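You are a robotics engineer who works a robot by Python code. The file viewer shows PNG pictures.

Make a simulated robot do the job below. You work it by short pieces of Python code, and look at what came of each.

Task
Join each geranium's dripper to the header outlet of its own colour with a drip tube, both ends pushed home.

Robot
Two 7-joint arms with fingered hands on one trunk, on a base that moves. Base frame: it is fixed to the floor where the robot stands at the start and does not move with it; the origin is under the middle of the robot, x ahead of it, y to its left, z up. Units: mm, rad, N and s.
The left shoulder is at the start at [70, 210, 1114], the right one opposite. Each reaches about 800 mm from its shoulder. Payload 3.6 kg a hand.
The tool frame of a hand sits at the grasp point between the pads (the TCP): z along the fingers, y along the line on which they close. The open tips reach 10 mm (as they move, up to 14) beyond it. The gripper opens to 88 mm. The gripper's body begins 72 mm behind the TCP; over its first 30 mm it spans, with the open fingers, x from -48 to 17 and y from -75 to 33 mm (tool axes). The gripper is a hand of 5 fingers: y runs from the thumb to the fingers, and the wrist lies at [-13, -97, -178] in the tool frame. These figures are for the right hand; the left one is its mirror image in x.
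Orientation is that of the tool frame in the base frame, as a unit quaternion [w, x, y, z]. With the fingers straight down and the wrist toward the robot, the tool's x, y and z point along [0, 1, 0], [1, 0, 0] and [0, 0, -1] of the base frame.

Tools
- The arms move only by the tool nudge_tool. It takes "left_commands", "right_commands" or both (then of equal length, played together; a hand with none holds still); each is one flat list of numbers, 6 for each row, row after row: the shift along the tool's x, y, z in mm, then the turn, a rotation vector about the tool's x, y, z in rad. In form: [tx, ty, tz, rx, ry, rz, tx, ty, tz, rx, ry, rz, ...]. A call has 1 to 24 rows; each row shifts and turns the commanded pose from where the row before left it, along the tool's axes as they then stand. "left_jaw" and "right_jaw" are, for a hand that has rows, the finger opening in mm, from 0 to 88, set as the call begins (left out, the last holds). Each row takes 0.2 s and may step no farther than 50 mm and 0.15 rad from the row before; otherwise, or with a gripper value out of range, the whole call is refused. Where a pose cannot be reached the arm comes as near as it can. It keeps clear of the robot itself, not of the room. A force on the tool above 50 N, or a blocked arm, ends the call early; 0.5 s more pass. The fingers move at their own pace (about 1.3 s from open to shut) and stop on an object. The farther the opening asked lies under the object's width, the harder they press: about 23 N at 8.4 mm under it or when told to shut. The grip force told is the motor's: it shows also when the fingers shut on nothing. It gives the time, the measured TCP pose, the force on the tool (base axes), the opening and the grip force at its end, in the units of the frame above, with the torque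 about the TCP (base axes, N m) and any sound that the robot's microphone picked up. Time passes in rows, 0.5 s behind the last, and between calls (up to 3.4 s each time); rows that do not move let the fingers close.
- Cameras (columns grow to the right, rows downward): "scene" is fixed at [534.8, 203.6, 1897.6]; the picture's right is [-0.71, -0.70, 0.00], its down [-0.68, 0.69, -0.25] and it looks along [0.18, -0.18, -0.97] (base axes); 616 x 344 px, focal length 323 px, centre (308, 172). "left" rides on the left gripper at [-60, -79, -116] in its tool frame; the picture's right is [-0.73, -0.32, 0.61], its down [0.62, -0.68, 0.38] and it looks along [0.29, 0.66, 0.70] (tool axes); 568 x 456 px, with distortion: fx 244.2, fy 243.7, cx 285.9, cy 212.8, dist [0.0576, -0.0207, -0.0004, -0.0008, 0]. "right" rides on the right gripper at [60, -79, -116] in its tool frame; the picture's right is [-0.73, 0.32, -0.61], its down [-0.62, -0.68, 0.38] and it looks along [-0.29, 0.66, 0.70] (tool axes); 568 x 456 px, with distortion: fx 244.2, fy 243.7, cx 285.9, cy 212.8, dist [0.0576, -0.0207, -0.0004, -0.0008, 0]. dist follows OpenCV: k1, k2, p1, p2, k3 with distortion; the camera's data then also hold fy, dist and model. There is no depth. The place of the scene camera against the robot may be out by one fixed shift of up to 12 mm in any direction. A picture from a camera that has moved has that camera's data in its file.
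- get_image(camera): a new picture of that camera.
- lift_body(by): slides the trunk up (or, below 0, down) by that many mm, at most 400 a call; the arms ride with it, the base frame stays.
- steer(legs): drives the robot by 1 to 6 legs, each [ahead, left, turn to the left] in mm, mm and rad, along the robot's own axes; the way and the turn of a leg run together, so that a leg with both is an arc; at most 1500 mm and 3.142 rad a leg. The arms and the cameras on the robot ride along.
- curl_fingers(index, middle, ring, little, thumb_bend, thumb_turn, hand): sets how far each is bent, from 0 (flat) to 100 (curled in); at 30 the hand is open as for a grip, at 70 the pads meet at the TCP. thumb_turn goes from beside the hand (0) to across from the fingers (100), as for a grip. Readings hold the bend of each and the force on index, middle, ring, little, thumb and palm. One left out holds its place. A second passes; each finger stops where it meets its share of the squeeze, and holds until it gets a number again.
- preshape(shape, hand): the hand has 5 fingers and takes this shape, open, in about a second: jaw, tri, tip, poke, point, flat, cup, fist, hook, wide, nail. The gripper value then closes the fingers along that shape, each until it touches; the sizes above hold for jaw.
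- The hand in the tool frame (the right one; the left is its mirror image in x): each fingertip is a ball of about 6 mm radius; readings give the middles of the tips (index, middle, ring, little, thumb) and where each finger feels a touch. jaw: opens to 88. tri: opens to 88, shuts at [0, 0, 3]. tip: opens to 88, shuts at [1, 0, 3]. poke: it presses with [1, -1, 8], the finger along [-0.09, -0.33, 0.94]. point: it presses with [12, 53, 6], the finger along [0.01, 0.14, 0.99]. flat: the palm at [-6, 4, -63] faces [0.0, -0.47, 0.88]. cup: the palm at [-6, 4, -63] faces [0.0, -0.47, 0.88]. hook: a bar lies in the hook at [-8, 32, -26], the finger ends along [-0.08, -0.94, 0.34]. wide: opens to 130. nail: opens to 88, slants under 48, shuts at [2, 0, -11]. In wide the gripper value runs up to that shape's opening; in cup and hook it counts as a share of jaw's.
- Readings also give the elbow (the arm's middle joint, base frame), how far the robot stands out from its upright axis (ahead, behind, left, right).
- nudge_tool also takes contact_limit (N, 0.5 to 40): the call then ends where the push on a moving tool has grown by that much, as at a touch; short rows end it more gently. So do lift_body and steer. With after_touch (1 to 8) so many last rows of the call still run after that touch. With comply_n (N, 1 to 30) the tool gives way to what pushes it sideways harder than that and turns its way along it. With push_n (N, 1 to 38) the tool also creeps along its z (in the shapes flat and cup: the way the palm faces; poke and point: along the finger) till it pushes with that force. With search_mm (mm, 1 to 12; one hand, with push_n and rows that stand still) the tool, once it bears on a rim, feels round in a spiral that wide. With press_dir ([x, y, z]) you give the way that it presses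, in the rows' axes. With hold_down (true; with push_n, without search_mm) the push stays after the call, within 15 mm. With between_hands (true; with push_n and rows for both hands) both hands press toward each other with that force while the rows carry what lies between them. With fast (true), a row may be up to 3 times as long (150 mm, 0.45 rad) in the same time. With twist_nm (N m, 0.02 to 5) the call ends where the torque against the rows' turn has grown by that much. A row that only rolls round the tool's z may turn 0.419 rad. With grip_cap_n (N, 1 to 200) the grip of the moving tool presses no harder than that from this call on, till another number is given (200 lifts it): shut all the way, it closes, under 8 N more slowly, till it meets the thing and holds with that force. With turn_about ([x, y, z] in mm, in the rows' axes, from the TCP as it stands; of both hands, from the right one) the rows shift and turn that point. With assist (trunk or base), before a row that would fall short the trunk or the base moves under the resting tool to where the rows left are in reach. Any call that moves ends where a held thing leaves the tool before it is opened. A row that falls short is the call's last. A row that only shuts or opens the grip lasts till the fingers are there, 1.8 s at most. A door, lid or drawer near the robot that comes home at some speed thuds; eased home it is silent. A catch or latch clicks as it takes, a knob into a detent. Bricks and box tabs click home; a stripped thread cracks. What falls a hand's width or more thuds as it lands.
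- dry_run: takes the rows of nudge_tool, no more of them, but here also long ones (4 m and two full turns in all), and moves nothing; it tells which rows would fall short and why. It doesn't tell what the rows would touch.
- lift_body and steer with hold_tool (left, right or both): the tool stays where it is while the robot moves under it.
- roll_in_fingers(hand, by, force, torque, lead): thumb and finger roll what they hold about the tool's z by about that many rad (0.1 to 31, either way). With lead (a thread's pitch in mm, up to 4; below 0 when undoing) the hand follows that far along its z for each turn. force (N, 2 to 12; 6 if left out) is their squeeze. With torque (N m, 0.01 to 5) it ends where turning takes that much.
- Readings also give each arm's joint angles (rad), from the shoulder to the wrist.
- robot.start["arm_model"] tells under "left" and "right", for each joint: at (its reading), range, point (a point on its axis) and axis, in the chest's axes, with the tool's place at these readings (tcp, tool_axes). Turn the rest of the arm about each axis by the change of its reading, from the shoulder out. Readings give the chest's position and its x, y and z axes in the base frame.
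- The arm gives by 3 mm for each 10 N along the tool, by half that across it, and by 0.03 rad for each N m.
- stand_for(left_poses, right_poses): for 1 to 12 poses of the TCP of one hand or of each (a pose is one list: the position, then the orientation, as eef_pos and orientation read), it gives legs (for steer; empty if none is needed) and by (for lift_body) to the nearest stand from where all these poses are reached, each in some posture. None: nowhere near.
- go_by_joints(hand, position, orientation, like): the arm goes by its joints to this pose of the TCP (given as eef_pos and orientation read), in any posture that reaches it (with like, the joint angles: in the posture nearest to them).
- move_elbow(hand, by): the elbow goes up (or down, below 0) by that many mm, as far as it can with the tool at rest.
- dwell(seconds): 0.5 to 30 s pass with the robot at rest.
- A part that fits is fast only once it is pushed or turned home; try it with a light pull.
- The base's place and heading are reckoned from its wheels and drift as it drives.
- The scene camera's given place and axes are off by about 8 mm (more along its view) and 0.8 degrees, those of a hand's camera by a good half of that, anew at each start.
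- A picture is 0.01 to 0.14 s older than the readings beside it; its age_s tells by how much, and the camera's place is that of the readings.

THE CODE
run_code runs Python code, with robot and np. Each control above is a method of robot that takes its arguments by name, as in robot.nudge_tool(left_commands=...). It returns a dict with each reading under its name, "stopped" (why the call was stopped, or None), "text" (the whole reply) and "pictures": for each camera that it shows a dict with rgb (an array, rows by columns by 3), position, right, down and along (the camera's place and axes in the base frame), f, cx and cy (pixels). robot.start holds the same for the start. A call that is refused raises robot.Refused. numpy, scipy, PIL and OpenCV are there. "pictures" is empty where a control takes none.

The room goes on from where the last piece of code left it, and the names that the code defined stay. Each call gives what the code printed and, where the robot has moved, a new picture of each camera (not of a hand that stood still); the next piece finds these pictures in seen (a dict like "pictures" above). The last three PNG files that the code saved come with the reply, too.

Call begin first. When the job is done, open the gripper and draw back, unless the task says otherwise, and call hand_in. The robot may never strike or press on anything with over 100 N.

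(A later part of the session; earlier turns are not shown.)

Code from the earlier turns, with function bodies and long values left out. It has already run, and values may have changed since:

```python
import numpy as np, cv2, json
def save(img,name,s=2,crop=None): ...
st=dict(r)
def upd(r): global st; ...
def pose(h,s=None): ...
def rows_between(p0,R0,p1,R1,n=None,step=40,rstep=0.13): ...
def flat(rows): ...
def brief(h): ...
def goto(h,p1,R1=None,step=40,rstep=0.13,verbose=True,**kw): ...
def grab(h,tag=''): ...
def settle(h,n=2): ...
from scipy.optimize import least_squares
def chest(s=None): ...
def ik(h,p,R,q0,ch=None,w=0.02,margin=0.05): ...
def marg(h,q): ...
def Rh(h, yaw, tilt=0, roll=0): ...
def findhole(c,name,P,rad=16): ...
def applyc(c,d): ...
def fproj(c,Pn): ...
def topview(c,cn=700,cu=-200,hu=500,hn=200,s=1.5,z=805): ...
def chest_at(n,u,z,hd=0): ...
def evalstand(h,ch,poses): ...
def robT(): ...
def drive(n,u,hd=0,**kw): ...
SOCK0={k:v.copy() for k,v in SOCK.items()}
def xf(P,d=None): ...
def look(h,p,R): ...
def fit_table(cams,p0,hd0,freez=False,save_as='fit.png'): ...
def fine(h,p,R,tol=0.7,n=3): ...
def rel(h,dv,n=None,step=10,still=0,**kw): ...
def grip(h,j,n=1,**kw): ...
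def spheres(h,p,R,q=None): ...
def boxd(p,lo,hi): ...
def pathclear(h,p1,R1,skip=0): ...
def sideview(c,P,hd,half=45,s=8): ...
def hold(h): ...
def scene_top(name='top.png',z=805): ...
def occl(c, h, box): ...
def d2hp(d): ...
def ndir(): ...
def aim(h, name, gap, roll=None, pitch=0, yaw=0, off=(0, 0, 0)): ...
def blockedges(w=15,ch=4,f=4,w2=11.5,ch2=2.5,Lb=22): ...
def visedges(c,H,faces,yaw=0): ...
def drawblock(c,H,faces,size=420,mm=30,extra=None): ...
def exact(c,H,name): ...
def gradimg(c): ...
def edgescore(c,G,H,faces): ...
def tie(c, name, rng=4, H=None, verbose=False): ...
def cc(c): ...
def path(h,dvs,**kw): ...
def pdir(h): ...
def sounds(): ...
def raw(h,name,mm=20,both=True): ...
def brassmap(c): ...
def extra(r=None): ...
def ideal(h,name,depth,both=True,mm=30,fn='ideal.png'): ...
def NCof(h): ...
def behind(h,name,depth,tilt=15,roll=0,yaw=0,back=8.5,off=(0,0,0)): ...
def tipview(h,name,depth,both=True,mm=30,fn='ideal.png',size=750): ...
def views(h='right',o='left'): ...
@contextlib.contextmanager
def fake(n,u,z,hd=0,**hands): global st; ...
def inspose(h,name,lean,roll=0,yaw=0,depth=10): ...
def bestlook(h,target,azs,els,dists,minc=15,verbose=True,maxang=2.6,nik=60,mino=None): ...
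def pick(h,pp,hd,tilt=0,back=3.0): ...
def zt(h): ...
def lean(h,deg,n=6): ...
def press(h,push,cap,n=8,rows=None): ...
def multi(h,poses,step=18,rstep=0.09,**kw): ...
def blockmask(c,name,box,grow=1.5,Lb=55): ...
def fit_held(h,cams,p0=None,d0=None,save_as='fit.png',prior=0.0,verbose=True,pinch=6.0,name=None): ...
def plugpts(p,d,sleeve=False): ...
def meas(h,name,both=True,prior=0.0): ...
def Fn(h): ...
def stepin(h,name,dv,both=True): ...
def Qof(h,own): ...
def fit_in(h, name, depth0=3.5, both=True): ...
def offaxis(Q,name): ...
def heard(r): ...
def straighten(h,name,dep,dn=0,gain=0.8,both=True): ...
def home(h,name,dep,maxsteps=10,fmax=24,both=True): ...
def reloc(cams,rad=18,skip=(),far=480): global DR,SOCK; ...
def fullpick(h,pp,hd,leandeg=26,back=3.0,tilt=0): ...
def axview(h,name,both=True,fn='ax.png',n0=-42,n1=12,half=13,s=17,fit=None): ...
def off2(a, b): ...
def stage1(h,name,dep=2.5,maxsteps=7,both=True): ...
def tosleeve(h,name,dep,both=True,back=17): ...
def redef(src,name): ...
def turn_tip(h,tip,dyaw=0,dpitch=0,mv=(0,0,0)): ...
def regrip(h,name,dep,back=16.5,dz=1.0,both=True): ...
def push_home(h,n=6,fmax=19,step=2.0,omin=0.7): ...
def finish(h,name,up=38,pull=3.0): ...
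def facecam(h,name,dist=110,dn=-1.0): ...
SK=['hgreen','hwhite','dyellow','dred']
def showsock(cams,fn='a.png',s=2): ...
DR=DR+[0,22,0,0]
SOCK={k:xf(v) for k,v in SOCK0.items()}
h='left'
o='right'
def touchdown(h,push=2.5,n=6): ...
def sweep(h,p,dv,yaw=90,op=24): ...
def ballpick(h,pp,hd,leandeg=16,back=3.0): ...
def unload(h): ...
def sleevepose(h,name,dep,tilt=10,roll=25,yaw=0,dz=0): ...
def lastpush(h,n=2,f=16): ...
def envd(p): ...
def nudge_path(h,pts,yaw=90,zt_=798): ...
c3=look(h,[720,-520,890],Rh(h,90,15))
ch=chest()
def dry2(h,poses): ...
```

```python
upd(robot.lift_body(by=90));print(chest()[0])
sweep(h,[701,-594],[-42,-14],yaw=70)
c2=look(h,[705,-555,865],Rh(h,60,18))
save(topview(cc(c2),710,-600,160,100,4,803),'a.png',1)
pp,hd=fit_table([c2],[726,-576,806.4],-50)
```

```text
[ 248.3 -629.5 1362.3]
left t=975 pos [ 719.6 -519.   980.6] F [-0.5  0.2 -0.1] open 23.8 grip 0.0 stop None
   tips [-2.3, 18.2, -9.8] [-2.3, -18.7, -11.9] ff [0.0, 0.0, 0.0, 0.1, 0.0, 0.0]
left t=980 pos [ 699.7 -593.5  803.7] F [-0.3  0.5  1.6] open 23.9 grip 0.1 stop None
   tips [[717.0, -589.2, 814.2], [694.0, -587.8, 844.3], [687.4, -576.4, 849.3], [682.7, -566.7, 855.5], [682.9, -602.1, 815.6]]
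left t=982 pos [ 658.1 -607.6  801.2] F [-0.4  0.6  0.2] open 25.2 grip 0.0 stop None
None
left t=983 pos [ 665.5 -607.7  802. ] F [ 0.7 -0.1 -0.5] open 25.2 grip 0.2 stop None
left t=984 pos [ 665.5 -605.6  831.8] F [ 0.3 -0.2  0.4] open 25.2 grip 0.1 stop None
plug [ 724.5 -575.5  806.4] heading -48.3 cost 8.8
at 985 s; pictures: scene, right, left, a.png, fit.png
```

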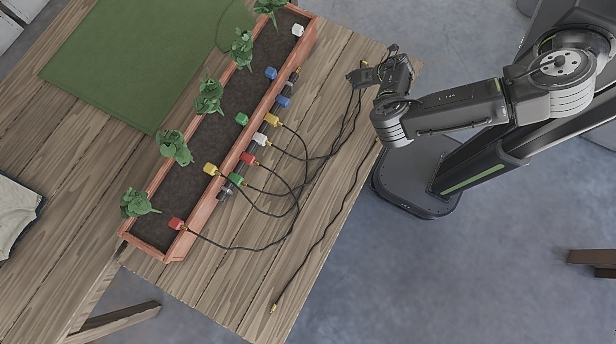

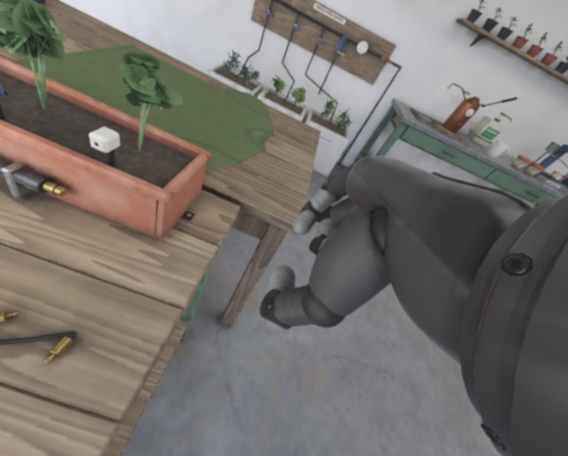

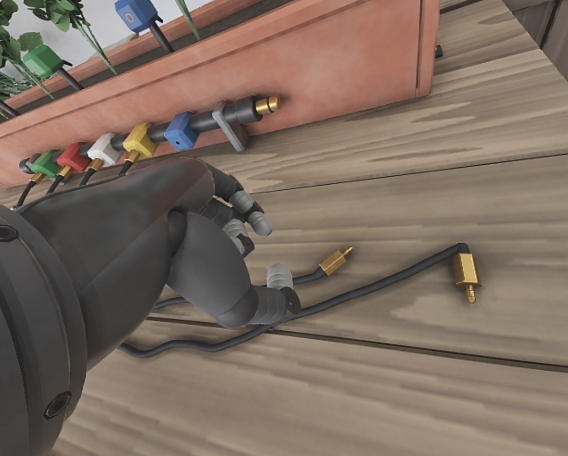

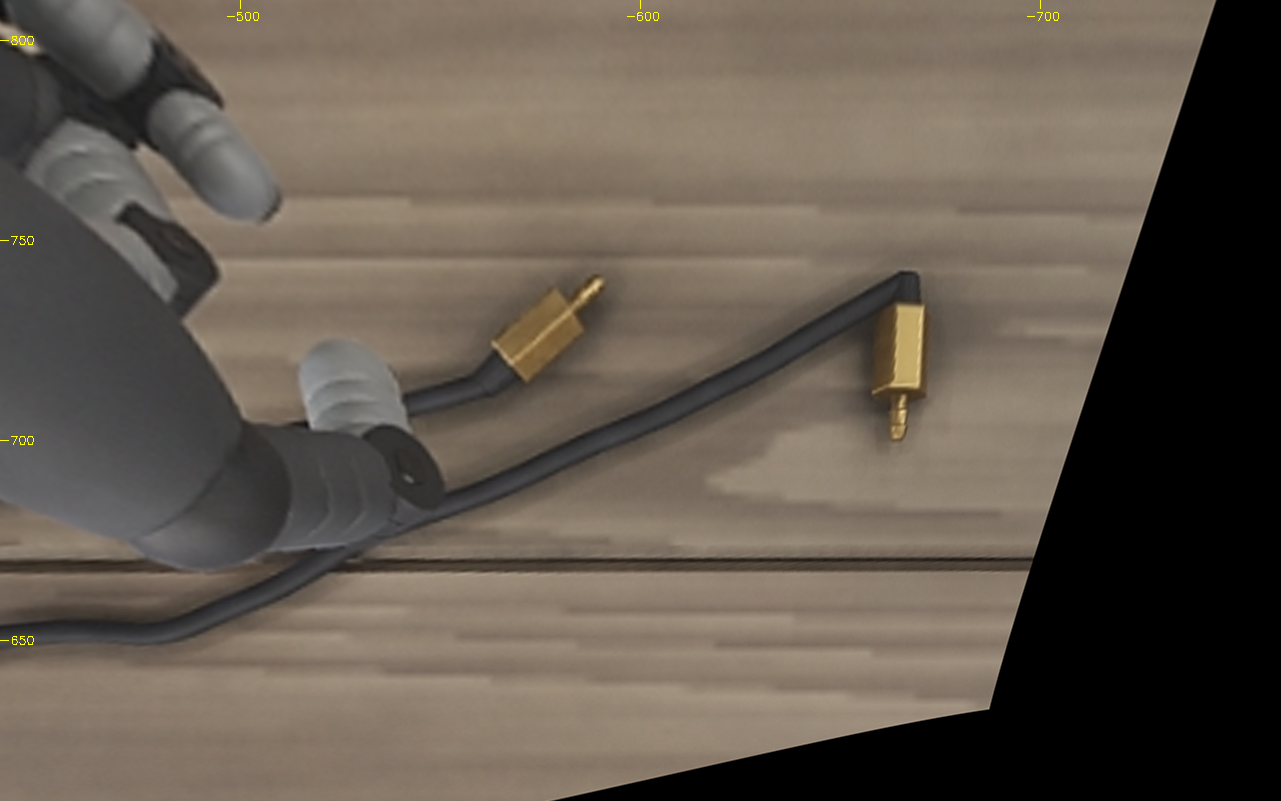

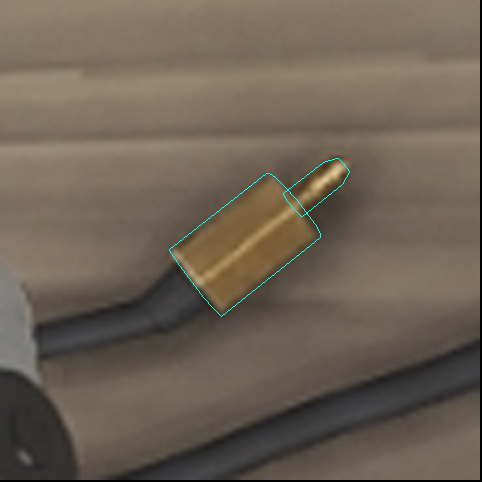

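```python
def sweep(h,p,dv,yaw=90,op=24):
    Rg=Rh(h,yaw,0);grip(h,op,n=1,grip_cap_n=200)
    goto(h,[p[0],p[1],830],Rg,verbose=False);goto(h,[p[0],p[1],800],Rg,verbose=False,step=10)
    touchdown(h,3,8)
    if pose(h)[0][2]>798.5: touchdown(h,3,6)
    if pose(h)[0][2]<798.5:
        dv=np.array(list(dv)+[0],float);n=int(np.linalg.norm(dv)/7)+1
        dn=[float(v) for v in pose(h)[1].T@[0,0,-1]]
        r=path(h,[dv/n]*n,push_n=1.5,press_dir=dn);print(r['stopped'])
        rel(h,-dv/np.linalg.norm(dv)*8+[0,0,2],n=1)
    rel(h,[0,0,30],n=2)
sweep(h,[708,-622],[-48,4],yaw=75)
c2=look(h,[705,-555,865],Rh(h,60,18))
save(topview(cc(c2),710,-600,160,100,4,803),'a.png',1)
pp,hd=fit_table([c2],[726,-576,806.4],-50)
```

```text
left t=985 pos [ 704.3 -556.7  866.8] F [ 0.1 -0.4  0.2] open 25.2 grip 0.1 stop None
   tips [-2.1, 17.9, -11.1] [-2.3, -18.7, -11.9] ff [0.0, 0.0, 0.0, 0.0, 0.0, 0.0]
left t=990 pos [ 708.8 -621.1  794.5] F [ 0.9 -1.3  4.9] open 24.6 grip 0.1 stop None
   tips [[726.6, -618.5, 805.6], [703.6, -614.7, 835.0], [698.1, -602.6, 840.0], [694.3, -592.6, 846.1], [691.3, -628.1, 806.4]]
left t=992 pos [ 661.4 -616.2  796.4] F [0.1 0.2 0. ] open 24.1 grip 0.1 stop None
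None
left t=992 pos [ 668.8 -618.1  796.7] F [ 0.4 -0.2 -0.7] open 24.2 grip 0.1 stop None
left t=993 pos [ 669.3 -617.4  828.2] F [ 0.1 -0.3 -0.6] open 24.2 grip 0.1 stop None
plug [ 724.9 -575.2  806.4] heading -48.3 cost 12.0
at 995 s; pictures: scene, a.png, fit.png
```

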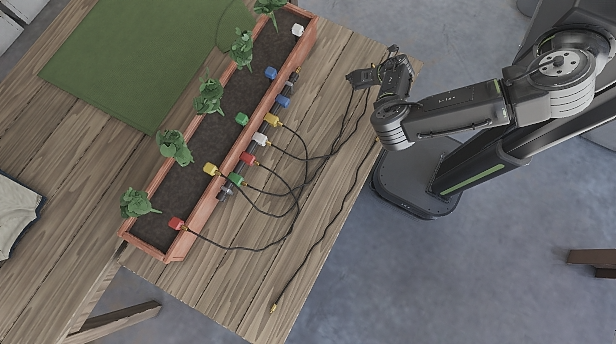

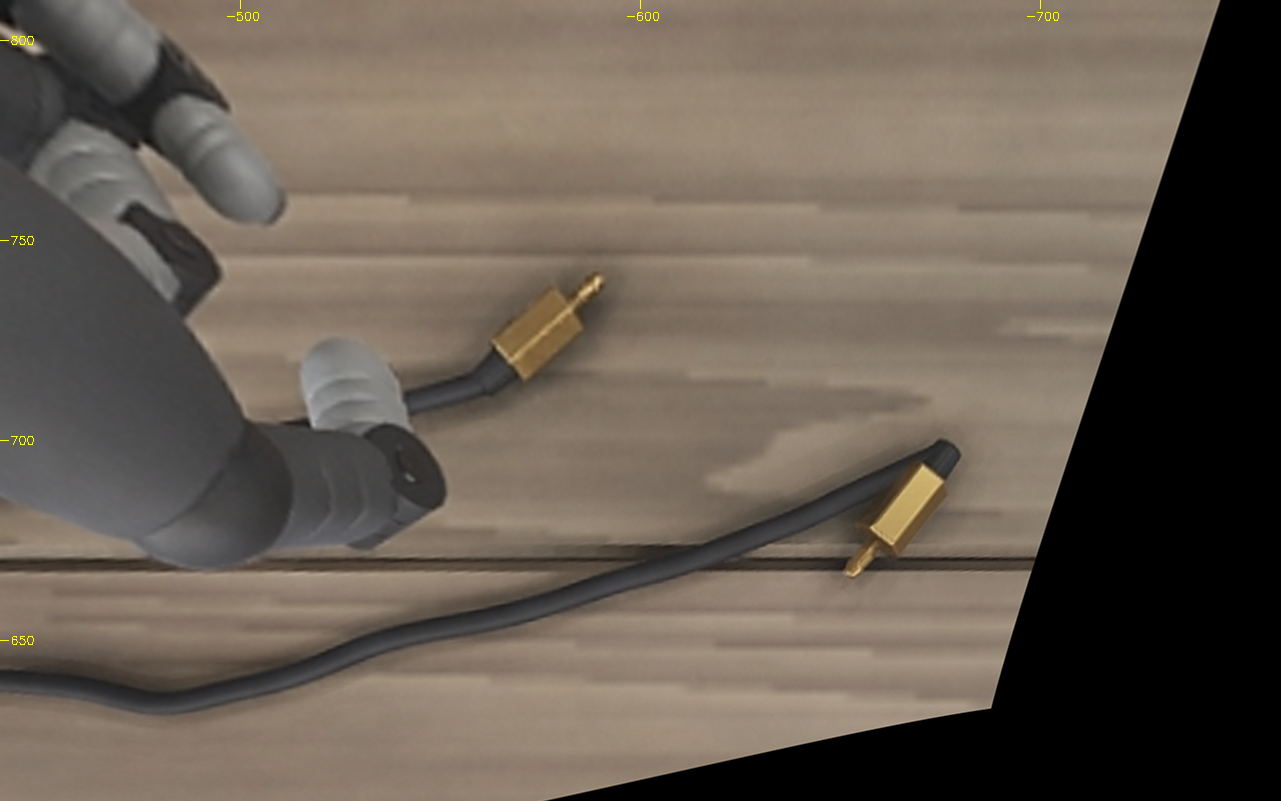

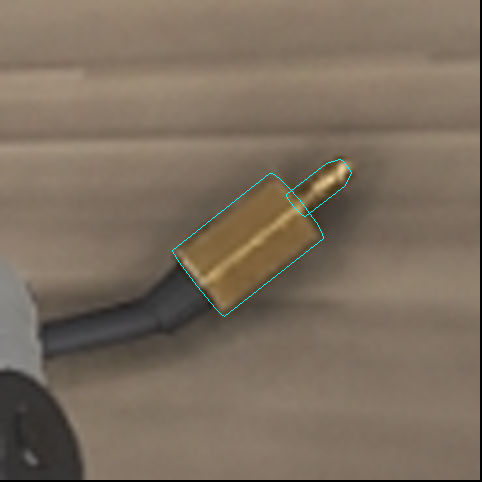

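```python
print(ballpick(h,pp,hd,17))
```

```text
left t=995 pos [ 705.  -555.5  864.5] F [-0.3  0.6 -0.2] open 24.2 grip 0.1 stop None
   tips [-2.1, 17.7, -10.6] [-2.3, -18.7, -11.9] ff [0.0, 0.0, 0.0, 0.1, 0.1, 0.0]
left t=1000 pos [ 722.6 -570.1  795.4] F [1.  0.1 1. ] open 24.2 grip 0.0 stop None
[[ 737.1 -559.5  806.5]
 [ 710.2 -584.4  807.3]] [ 724.9 -575.2  806.4]
   tips [-1.8, 17.9, -11.1] [-2.3, -18.7, -11.9] ff [1.1, 0.0, 0.1, 0.0, 0.1, 0.0] ['left_touch: [[-5.6, 15.0, -4.1], -, -, -, -]']
left t=1003 pos [ 721.3 -571.1  794.2] F [0.4 0.5 2.6] open 8.6 grip 4.7 stop None
   tips [-3.1, 7.4, -11.5] [-1.6, -12.0, -12.4] ff [6.6, 0.1, 0.1, 0.0, 4.4, 0.0] ['left_touch: [[-4.2, 7.4, -9.4], -, -, -, [-2.3, -8.1, -9.7]]']
left t=1005 pos [ 721.5 -571.2  794. ] F [0.3 1.7 6. ] open 9.1 grip 5.1 stop None
   tips [-3.1, 7.4, -11.5] [-2.1, -12.8, -11.6] ff [8.7, 0.0, 0.0, 0.0, 6.6, 0.0] ['left_touch: [[-4.1, 8.0, -8.7], -, -, -, [-1.4, -7.3, -9.1]]']
left t=1006 pos [ 721.7 -571.4  794.1] F [1.2 0.9 5.9] open 8.0 grip 12.2 stop None
   tips [-3.1, 7.4, -11.5] [-3.1, -11.0, -12.7] ff [13.9, 0.0, 0.0, 0.0, 9.0, 0.1] ['left_touch: [[-3.7, 6.4, -9.6], -, -, -, [-3.5, -7.3, -10.4]]']
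left t=1007 pos [ 721.6 -571.6  794.5] F [ 1.5 -0.6  1.6] open 7.7 grip 5.9 stop None
   tips [-3.1, 7.4, -11.5] [-2.3, -11.2, -12.2] ff [7.4, 0.0, 0.0, 0.0, 4.9, 0.0] ['left_touch: [[-4.0, 6.3, -9.0], -, -, -, [-2.7, -7.7, -10.9]]']
left t=1008 pos [ 721.9 -569.3  797.1] F [0.  0.  0.1] open 7.1 grip 5.4 stop None
   tips [-2.8, 7.2, -9.5] [-2.3, -11.2, -12.2] ff [4.1, 0.1, 0.0, 0.0, 4.1, 0.0] ['left_touch: [[-2.6, 5.1, -10.9], -, -, -, [-2.9, -7.8, -11.0]]']
left t=1009 pos [ 722.3 -569.6  797.2] F [ 0.3  0.2 -0.7] open 7.1 grip 4.0 stop None
   tips [-2.8, 7.2, -9.5] [-3.0, -13.5, -12.4] ff [3.4, 0.0, 0.0, 0.0, 3.4, 0.0]
left t=1010 pos [ 723.9 -573.8  796.9] F [ 0.2 -0.3  0.1] open 7.1 grip 4.3 stop None
   tips [-2.8, 7.2, -9.5] [-3.0, -13.5, -12.4] ff [3.4, 0.0, 0.0, 0.0, 3.3, 0.0] ['left_touch: [[-3.5, 4.2, -10.8], -, -, -, [-3.8, -8.1, -10.9]]']
left t=1012 pos [ 723.9 -573.8  797. ] F [-0.4  1.  -0.3] open 6.5 grip 9.9 stop None
   tips [-4.1, 7.5, -10.7] [-2.1, -12.2, -12.3] ff [8.1, 0.1, 0.0, 0.0, 8.2, 0.1]
left t=1013 pos [ 723.9 -573.8  797. ] F [0.3 0.  0.2] open 5.6 grip 22.9 stop None
   tips [-2.4, 7.5, -10.8] [-1.2, -11.3, -11.7] ff [20.2, 0.0, 0.0, 0.0, 20.2, 0.0]
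   tips [-2.4, 7.5, -10.8] [-1.2, -11.3, -11.7] ff [20.2, 0.0, 0.0, 0.0, 20.2, 0.0] ['left_touch: [[-3.5, 3.5, -10.3], -, -, -, [-1.6, -8.3, -11.9]]']
left t=1013 pos [ 723.9 -573.9  805.5] F [-0.7 -1.  -0.5] open 5.6 grip 23.4 stop None
held t=1013 [ 724.9 -576.1  815.1] heading -46.5 pitch 8.6 | lean 8.4 side 1.9 pinch at -2.6 off [-0.  -0.1 -0.1] cost 21
True
at 1013 s; pictures: scene, left, a.png, fit.png
```

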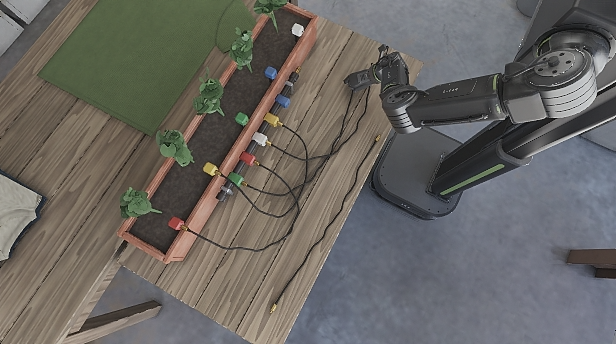

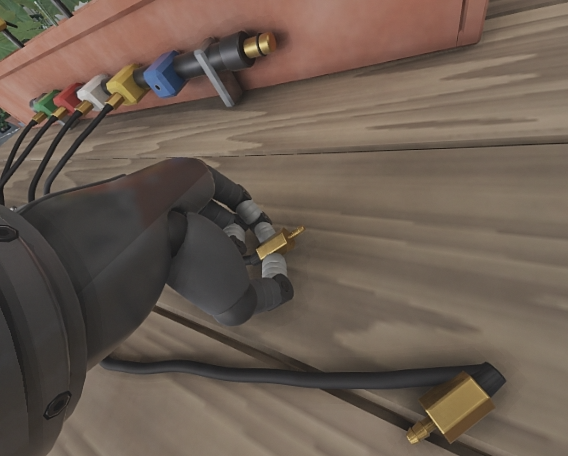

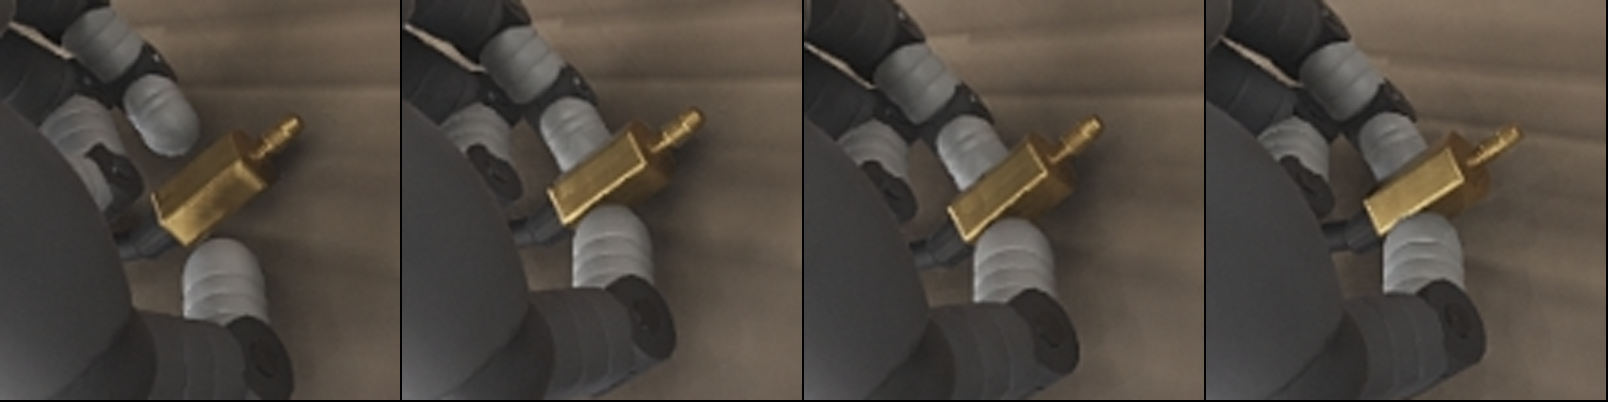

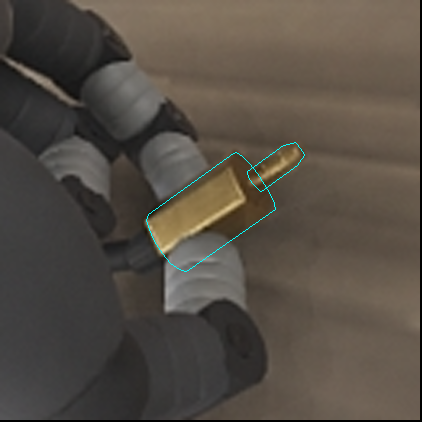

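```python
name='dgreen'
multi(h,[([715,-560,860],Rh(h,55,17,0)),([680,-470,930],Rh(h,65,17,5)),([670,-350,960],Rh(h,55,16,10))],step=16);hold(h)
upd(robot.lift_body(by=-95,hold_tool='left'));brief(h);print(chest()[0])
multi(h,[([700,-260,970],Rh(h,35,16,15)),([770,-215,965],Rh(h,12,14,20)),([830,-208,962],Rh(h,3,12,20))],step=14);hold(h)
fit_held(h,[grab(h)])
print(np.round(st[h+'_joint angles'],2))
```

```text
left t=1018 pos [ 670.8 -348.9  959.7] F [-0.2 -0.1 -0.1] open 5.4 grip 22.8 stop None
   tips [-2.4, 7.5, -10.8] [-4.2, -11.0, -11.9] ff [22.2, 0.0, 0.0, 0.0, 22.3, 0.0] ['left_touch: [[-2.2, 4.8, -10.4], -, -, -, [-2.7, -6.9, -11.4]]']
left t=1020 pos [ 670.8 -349.1  960.1] F [-1.2 -0.4 -1.9] open 5.4 grip 22.8 stop None
[ 247.  -627.9 1269.3]
left t=1025 pos [ 829.6 -206.2  961.5] F [ 0.4 -0.5 -0.2] open 5.3 grip 22.7 stop None
   tips [-2.4, 7.5, -10.8] [-1.2, -9.8, -12.6] ff [22.4, 0.0, 0.0, 0.0, 22.5, 0.0] ['left_touch: [[-2.9, 4.4, -11.0], -, -, -, [-1.5, -7.5, -12.4]]']
held t=1025 [ 832.2 -202.5  972.1] heading -2.4 pitch 2.9 | lean 9.2 side -0.7 pinch at -2.2 off [-0.  -0.5 -0.1] cost 62
[ 1.4  1.  -1.7  1.3  1.2 -1.2  2.1]
at 1025 s; pictures: scene, right, left, fit.png
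```

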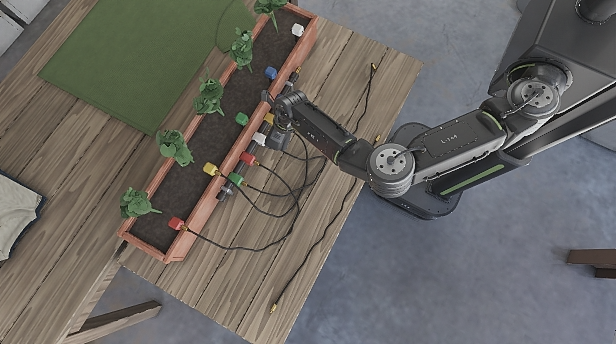

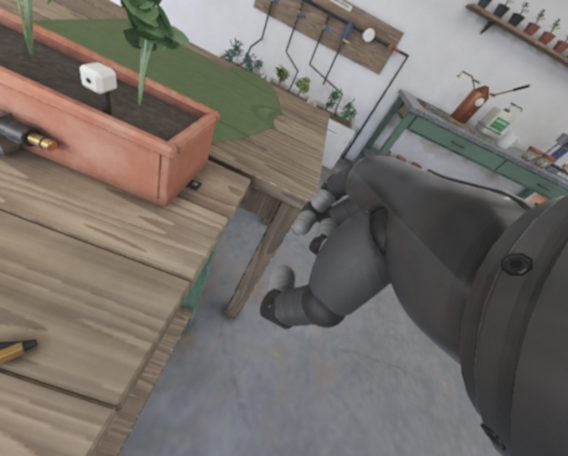

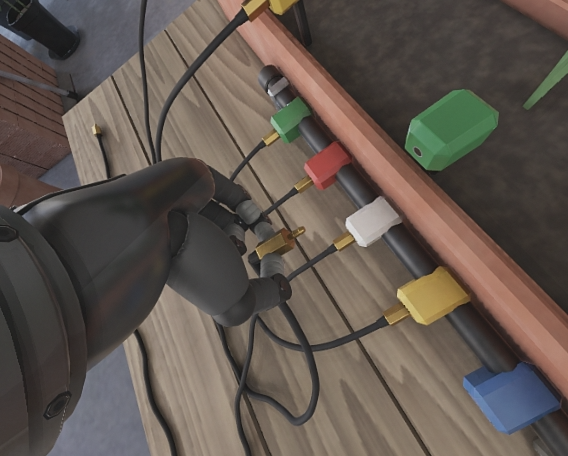

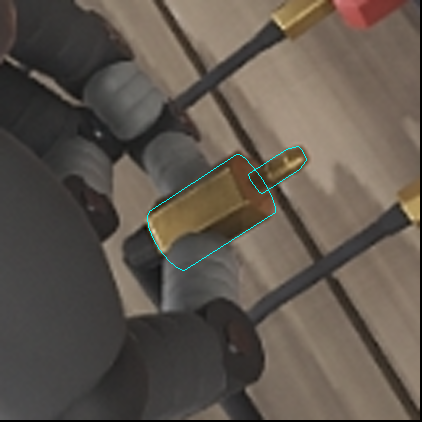

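```python
pa,Ra=aim(h,name,14,roll=18,pitch=3)
q,e,er,_=ik(h,pa,Ra,np.array(st[h+'_joint angles']))
print(pa,[round(envd(a)-r) for a,r in spheres(h,pa,Ra)],e,marg(h,q),q.round(2))
print(dry2(h,[(pa,Ra),(pa+[26,0,0],Ra)]))
with fake(*robT()[:2],chest()[0][2],left=(pa+[20,0,0],Ra)):
    BRK=bestlook('right',SOCK[name]-[12,0,0],[-100,-104,-108,-112],[10,15,20],[210,230,250,270],minc=20,mino=30)
```

```text
[ 893.  -207.3  957.8] [14, 20, 26, 53, 86, 23, 69] 0.009840348679376158 0.2687371022225662 [ 1.5  0.7 -1.9  0.9  1.4 -1.1  1.9]
every row is in reach
   cands 6 6
   -0.01 [ 791.7 -310.1  988.3] [1.05, -0.34, -1.38, 0.63, 1.7, -0.49, 2.16] [93. 79.] (-112, 20, 270, (142, 190))
   -0.03 [ 789.1 -301.3 1008. ] [1.08, -0.34, -1.39, 0.67, 1.78, -0.49, 2.38] [108.  67.] (-112, 20, 270, (142, 190))
at 1025 s; pictures: scene
```

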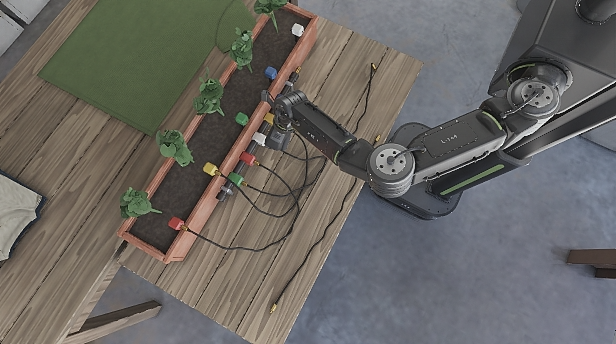

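```python
drive(247,-540,0,hold_tool='left');brief(h)
with fake(*robT()[:2],chest()[0][2],left=(pa+[20,0,0],Ra)):
    BRK=bestlook('right',SOCK[name]-[12,0,0],[-100,-104,-108,-112],[10,15,20],[210,230,250],minc=20,mino=30)
print(pathclear('right',BRK[0]+[-30,-150,50],BRK[1]))
goto(o,BRK[0]+[-30,-150,50],BRK[1]);settle(o)
c1=grab(h);c2=grab(o)
reloc([c1,c2],skip=SK,rad=10,far=400)
print(SOCK[name])
showsock([c1,c2])
```

```text
robot [243.671, -542.766, 0.0] None
left t=1027 pos [ 829.  -211.3  960.5] F [-0.   0.3  0.1] open 5.4 grip 23.1 stop None
   cands 158 60
   0.30 [ 818.8 -313.4  949.4] [0.98, -0.09, -1.31, 0.85, 1.47, -0.49, 1.77] [55. 83.] (-112, 20, 250, (142, 190))
   0.29 [ 834.9 -323.8  939.3] [0.99, -0.11, -1.3, 0.75, 1.51, -0.45, 1.44] [36. 85.] (-112, 20, 250, (142, 190))
[107.2 189.1  -0. ]
right t=1030 pos [ 788.4 -463.3  995. ] F [ 0.7 -1.1  0.2] open 26.9 grip 0.0 stop None
   err [-0.4  0.1 -4.4] rot 0.004
reloc [ 3.2  6.9 -0. ] yaw deg 0.03 [(1, 'dblue')] px [0.0]
[ 930.6 -207.5  969.3]
at 1031 s; pictures: scene, right, a.png
```

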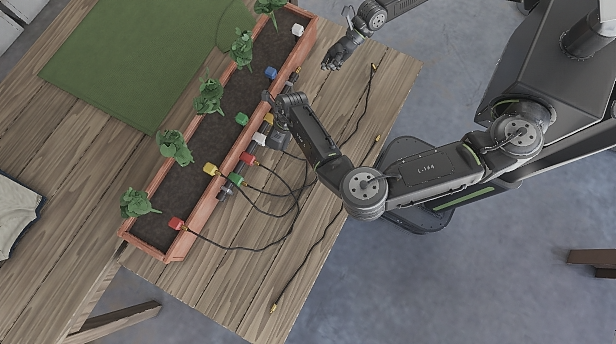

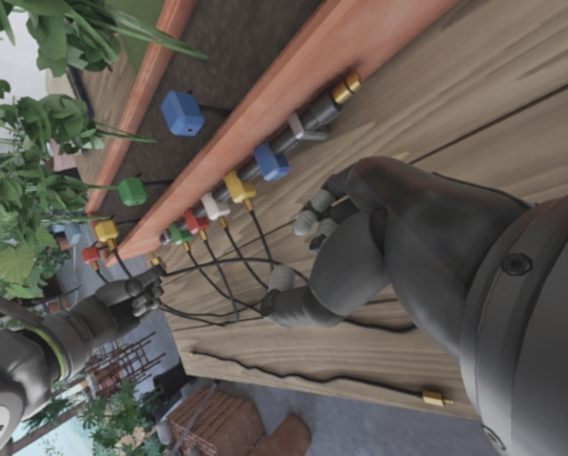

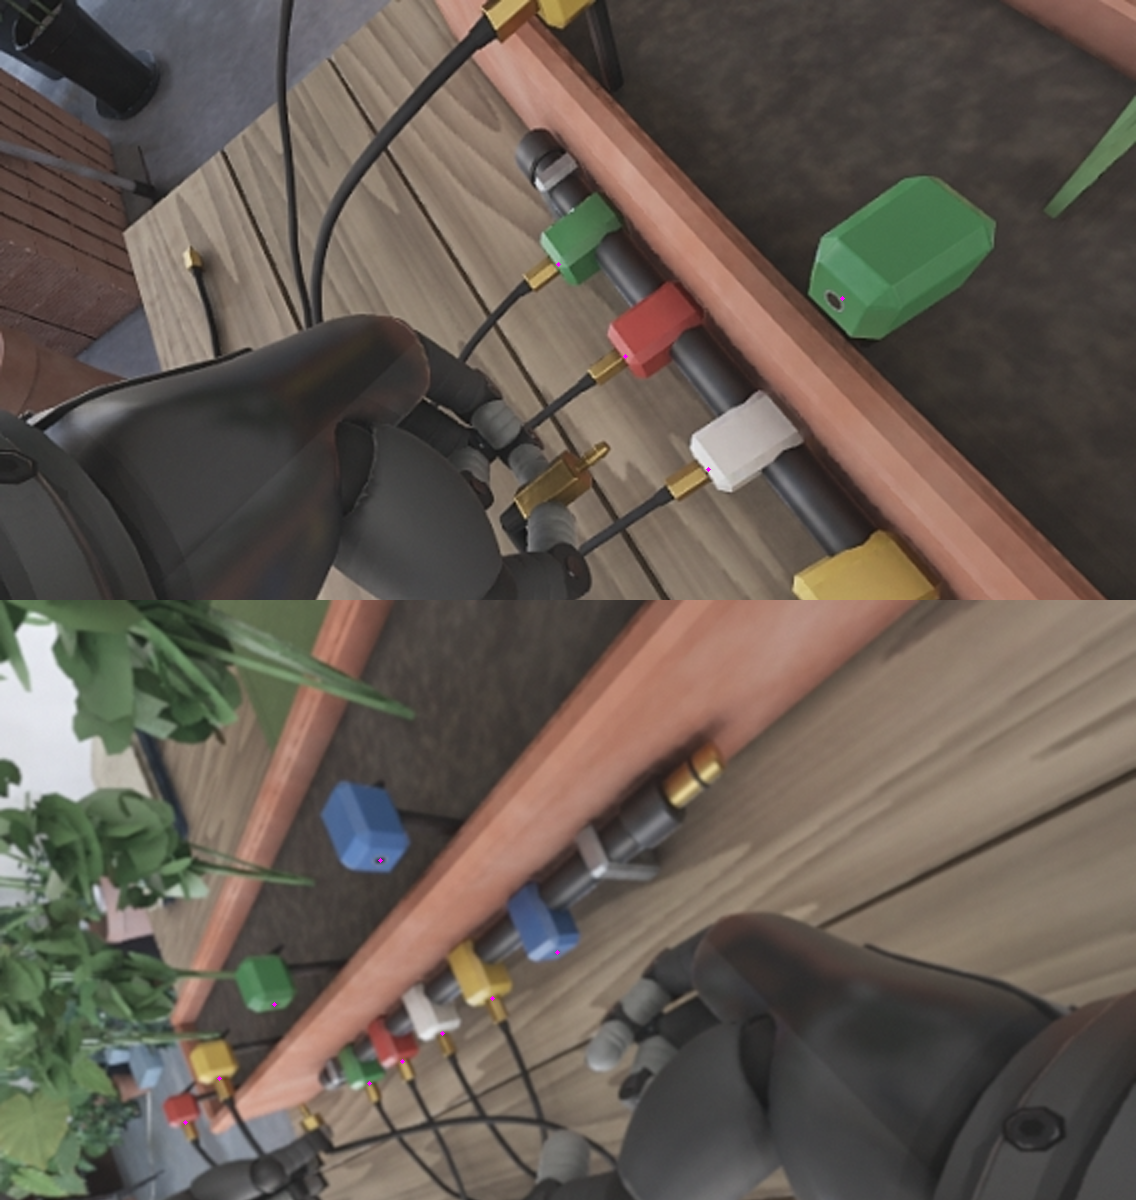

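```python
def darkc(c,uv,w=4):
    V=c['rgb'].astype(float).max(2)
    for i in range(3):
        x,y=np.round(uv).astype(int);sub=V[y-w:y+w+1,x-w:x+w+1];bg=np.percentile(sub,70);lo=sub.min()
        wt=np.clip((bg-sub)/(bg-lo)-0.35,0,None);gy,gx=np.mgrid[-w:w+1,-w:w+1];wt*=(gx**2+gy**2<=w*w)
        uv=np.array([x+(wt*gx).sum()/wt.sum(),y+(wt*gy).sum()/wt.sum()])
    return uv
def reloc2(cams,ob):
    global DR,SOCK
    def f(x):
        d=x[4:].reshape(-1,6);cs_=[applyc(cc(c),d[i]) for i,c in enumerate(cams)]
        return np.concatenate([(fproj(cs_[i],xf(SOCK0[k],x[:4]))[0]-uv)/0.3 for i,k,uv in ob]+[(d/np.r_[[0.6]*3,[0.0015]*3]).ravel(),(x[:4]-np.r_[DR[:2],0,DR[3]])/[5,5,0.7,0.003]])
    s=least_squares(f,np.r_[DR,np.zeros(6*len(cams))],loss='soft_l1',x_scale='jac');DR=s.x[:4]
    SOCK={k:xf(v) for k,v in SOCK0.items()}
    print('reloc',DR[:3],'yaw deg %.2f'%np.degrees(DR[3]),(np.abs(s.fun[:2*len(ob)]).reshape(-1,2).max(1)*.3).round(2).tolist())
uv=darkc(c1,(417,149.5));print(uv)
reloc2([c1,c2],[(0,'dgreen',uv),(1,'dblue',findhole(cc(c2),'dblue',SOCK['dblue'],6))])
print(SOCK[name])
fit_held(h,[grab(h)])
pa,Ra=aim(h,name,14,roll=18,pitch=3)
multi(h,[(pa+[-15,0,0],Ra),(pa,Ra)],step=10);hold(h)
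B2=bestlook('right',SOCK[name]-[12,0,0],[-102,-106],[12,16,20],[210,230,250],minc=20,mino=35)
if B2: BRK=B2
print(pathclear('right',*BRK))
```

```text
[416.6 150.1]
reloc [ 1.9  7.1 -0. ] yaw deg 0.16 [0.06, 0.11]
[ 929.3 -207.1  969.3]
held t=1031 [ 833.7 -207.4  971.3] heading 6.0 pitch 4.2 | lean 5.1 side 6.6 pinch at -3.6 off [ 0.  -0.3  0.1] cost 107
left t=1033 pos [ 891.1 -210.1  955.7] F [0.3 0.6 0. ] open 5.4 grip 23.1 stop None
   tips [-2.4, 7.5, -10.8] [-2.4, -10.4, -11.9] ff [21.3, 0.0, 0.0, 0.0, 21.2, 0.0] ['left_touch: [[-2.9, 5.0, -10.8], -, -, -, [-3.0, -7.2, -12.0]]']
   cands 84 60
   0.43 [ 819.5 -318.8  960.7] [1.0, -0.08, -1.25, 0.8, 1.7, -0.64, 1.68] [63. 68.] (-106, 20, 250, (142, 190))
   0.42 [ 833.6 -328.1  947. ] [1.0, -0.12, -1.22, 0.69, 1.7, -0.62, 1.35] [41. 74.] (-106, 20, 250, (142, 190))
[62.7 67.6 -0. ]
at 1033 s; pictures: scene, left, fit.png
```

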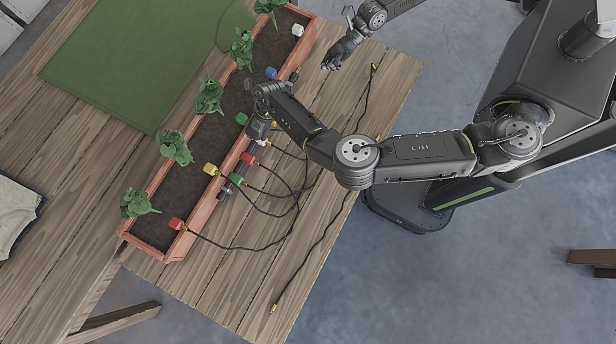

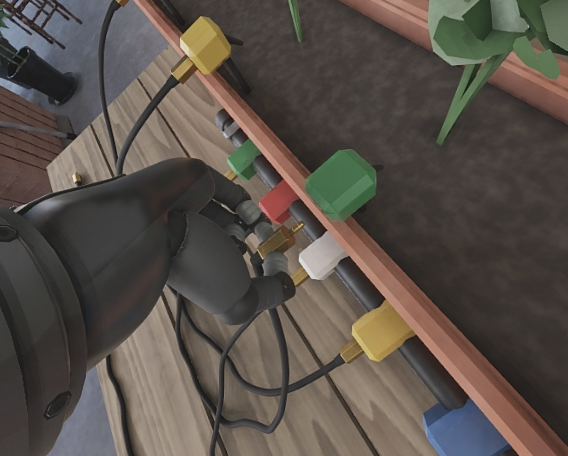

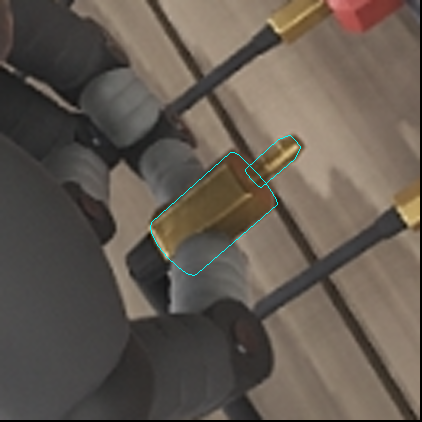

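```python
goto(o,*BRK,step=25);settle(o)
p,d=fit_held(h,[tie(grab(h),name,verbose=True),tie(grab(o),name,verbose=True)])
axview(h,name,n0=-50,n1=10,s=15)
```

```text
right t=1036 pos [ 820.1 -321.4  962.8] F [ 0.1 -0.6  0.5] open 26.9 grip 0.0 stop None
   err [ 0.6 -2.5  2.1] rot 0.003
tie left [-3.  -0.8] mm [ 1.  -1.4 -0.5]
tie right [ 0.7 -0.7] mm [-0.3  0.4  0.7]
held t=1036 [ 895.2 -209.9  968.8] heading -8.4 pitch 10.8 | lean 0.3 side -3.8 pinch at -3.2 off [ 0.3  0.7 -1.2] cost 316
at 1036 s; pictures: scene, right, fit.png, ax.png
```

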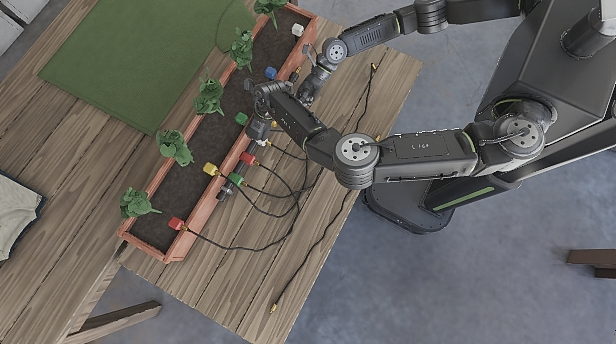

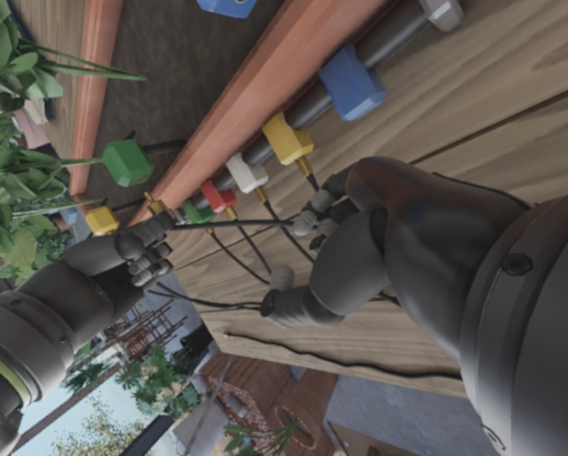

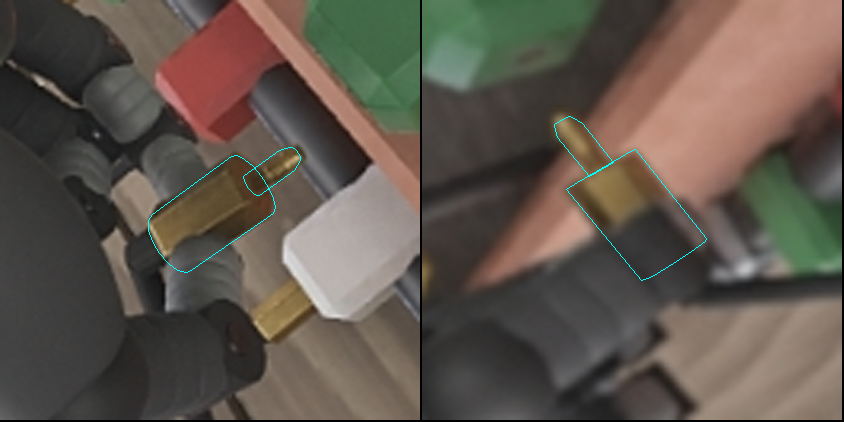

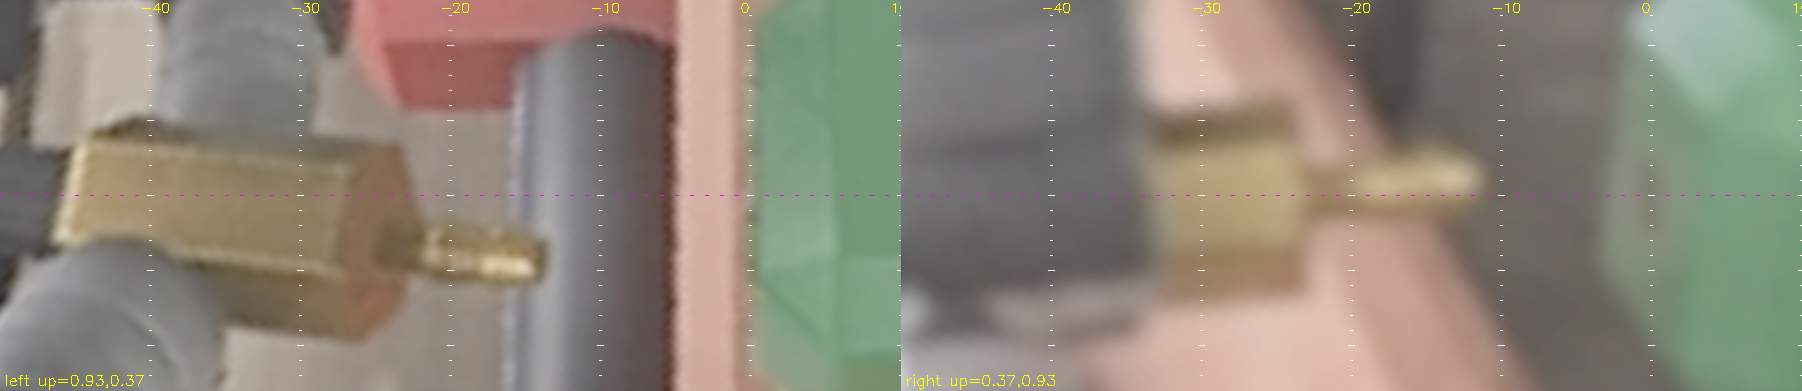

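```python
of=off2(-4.2,1.2);print(of)
turn_tip(h,SOCK[name]+[-13,of[0],of[1]],7,-5,[8,-of[0],-of[1]])
print([round(envd(a)-r) for a,r in spheres(h,*pose(h))])
axview(h,name)
```

```text
[-6.   3.7]
left t=1037 pos [ 897.3 -206.5  956.7] F [1.  0.3 0.2] open 5.2 grip 23.3 stop None
   err [0.1 0.3 2.7] rot 0.007
[9, 12, 18, 45, 60, 1, 46]
at 1039 s; pictures: scene, left, ax.png
```

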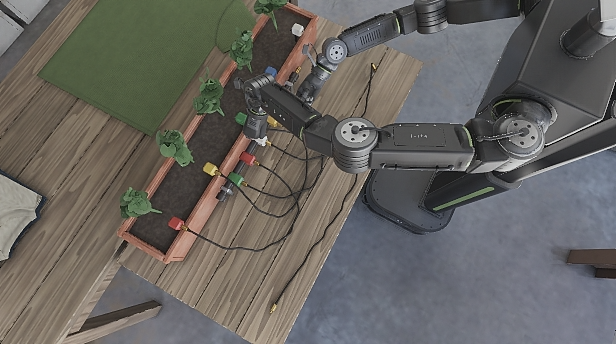

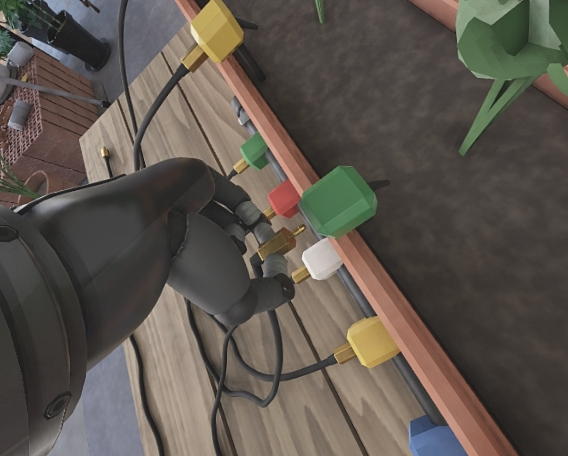

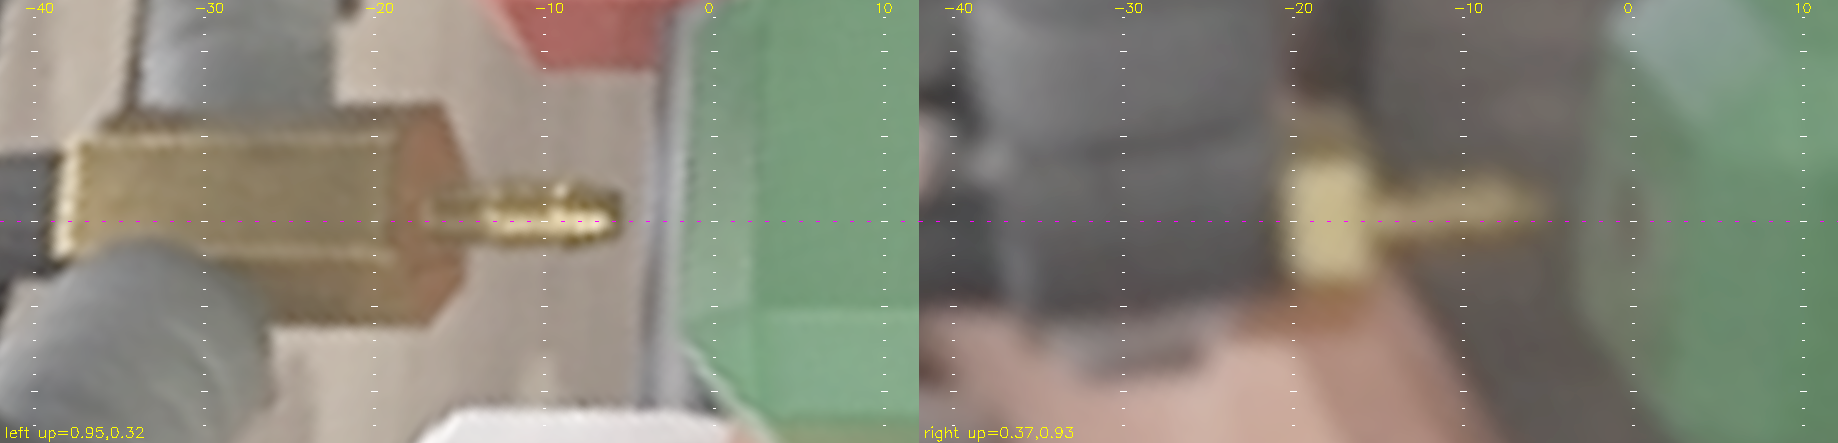

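```python
of=off2(0.4,0.8);print(of)
r=path(h,[[0.8,-of[0]/2,-of[1]/2]]*2+[[1,0,0]]*8+[[0,0,0]]*2,contact_limit=5);print(r['stopped'],Fn(h))
p,d,Q,dep=fit_in(h,name,2.0,True);print(offaxis(p-4*d,name))
axview(h,name)
```

```text
[0.1 0.8]
left t=1041 pos [ 906.1 -205.4  955.9] F [-5.5 -0.2 -0.8] open 5.2 grip 23.0 stop None
None [-4.6  0.3 -0.2]
in hole: depth 1.6 heading -0.2 pitch 3.9 pinch at -2.6 off [ 0.2  1.1 -2.4] cost 281
[-0.   0.2 -1.6]
at 1041 s; pictures: scene, left, fit.png, ax.png
```

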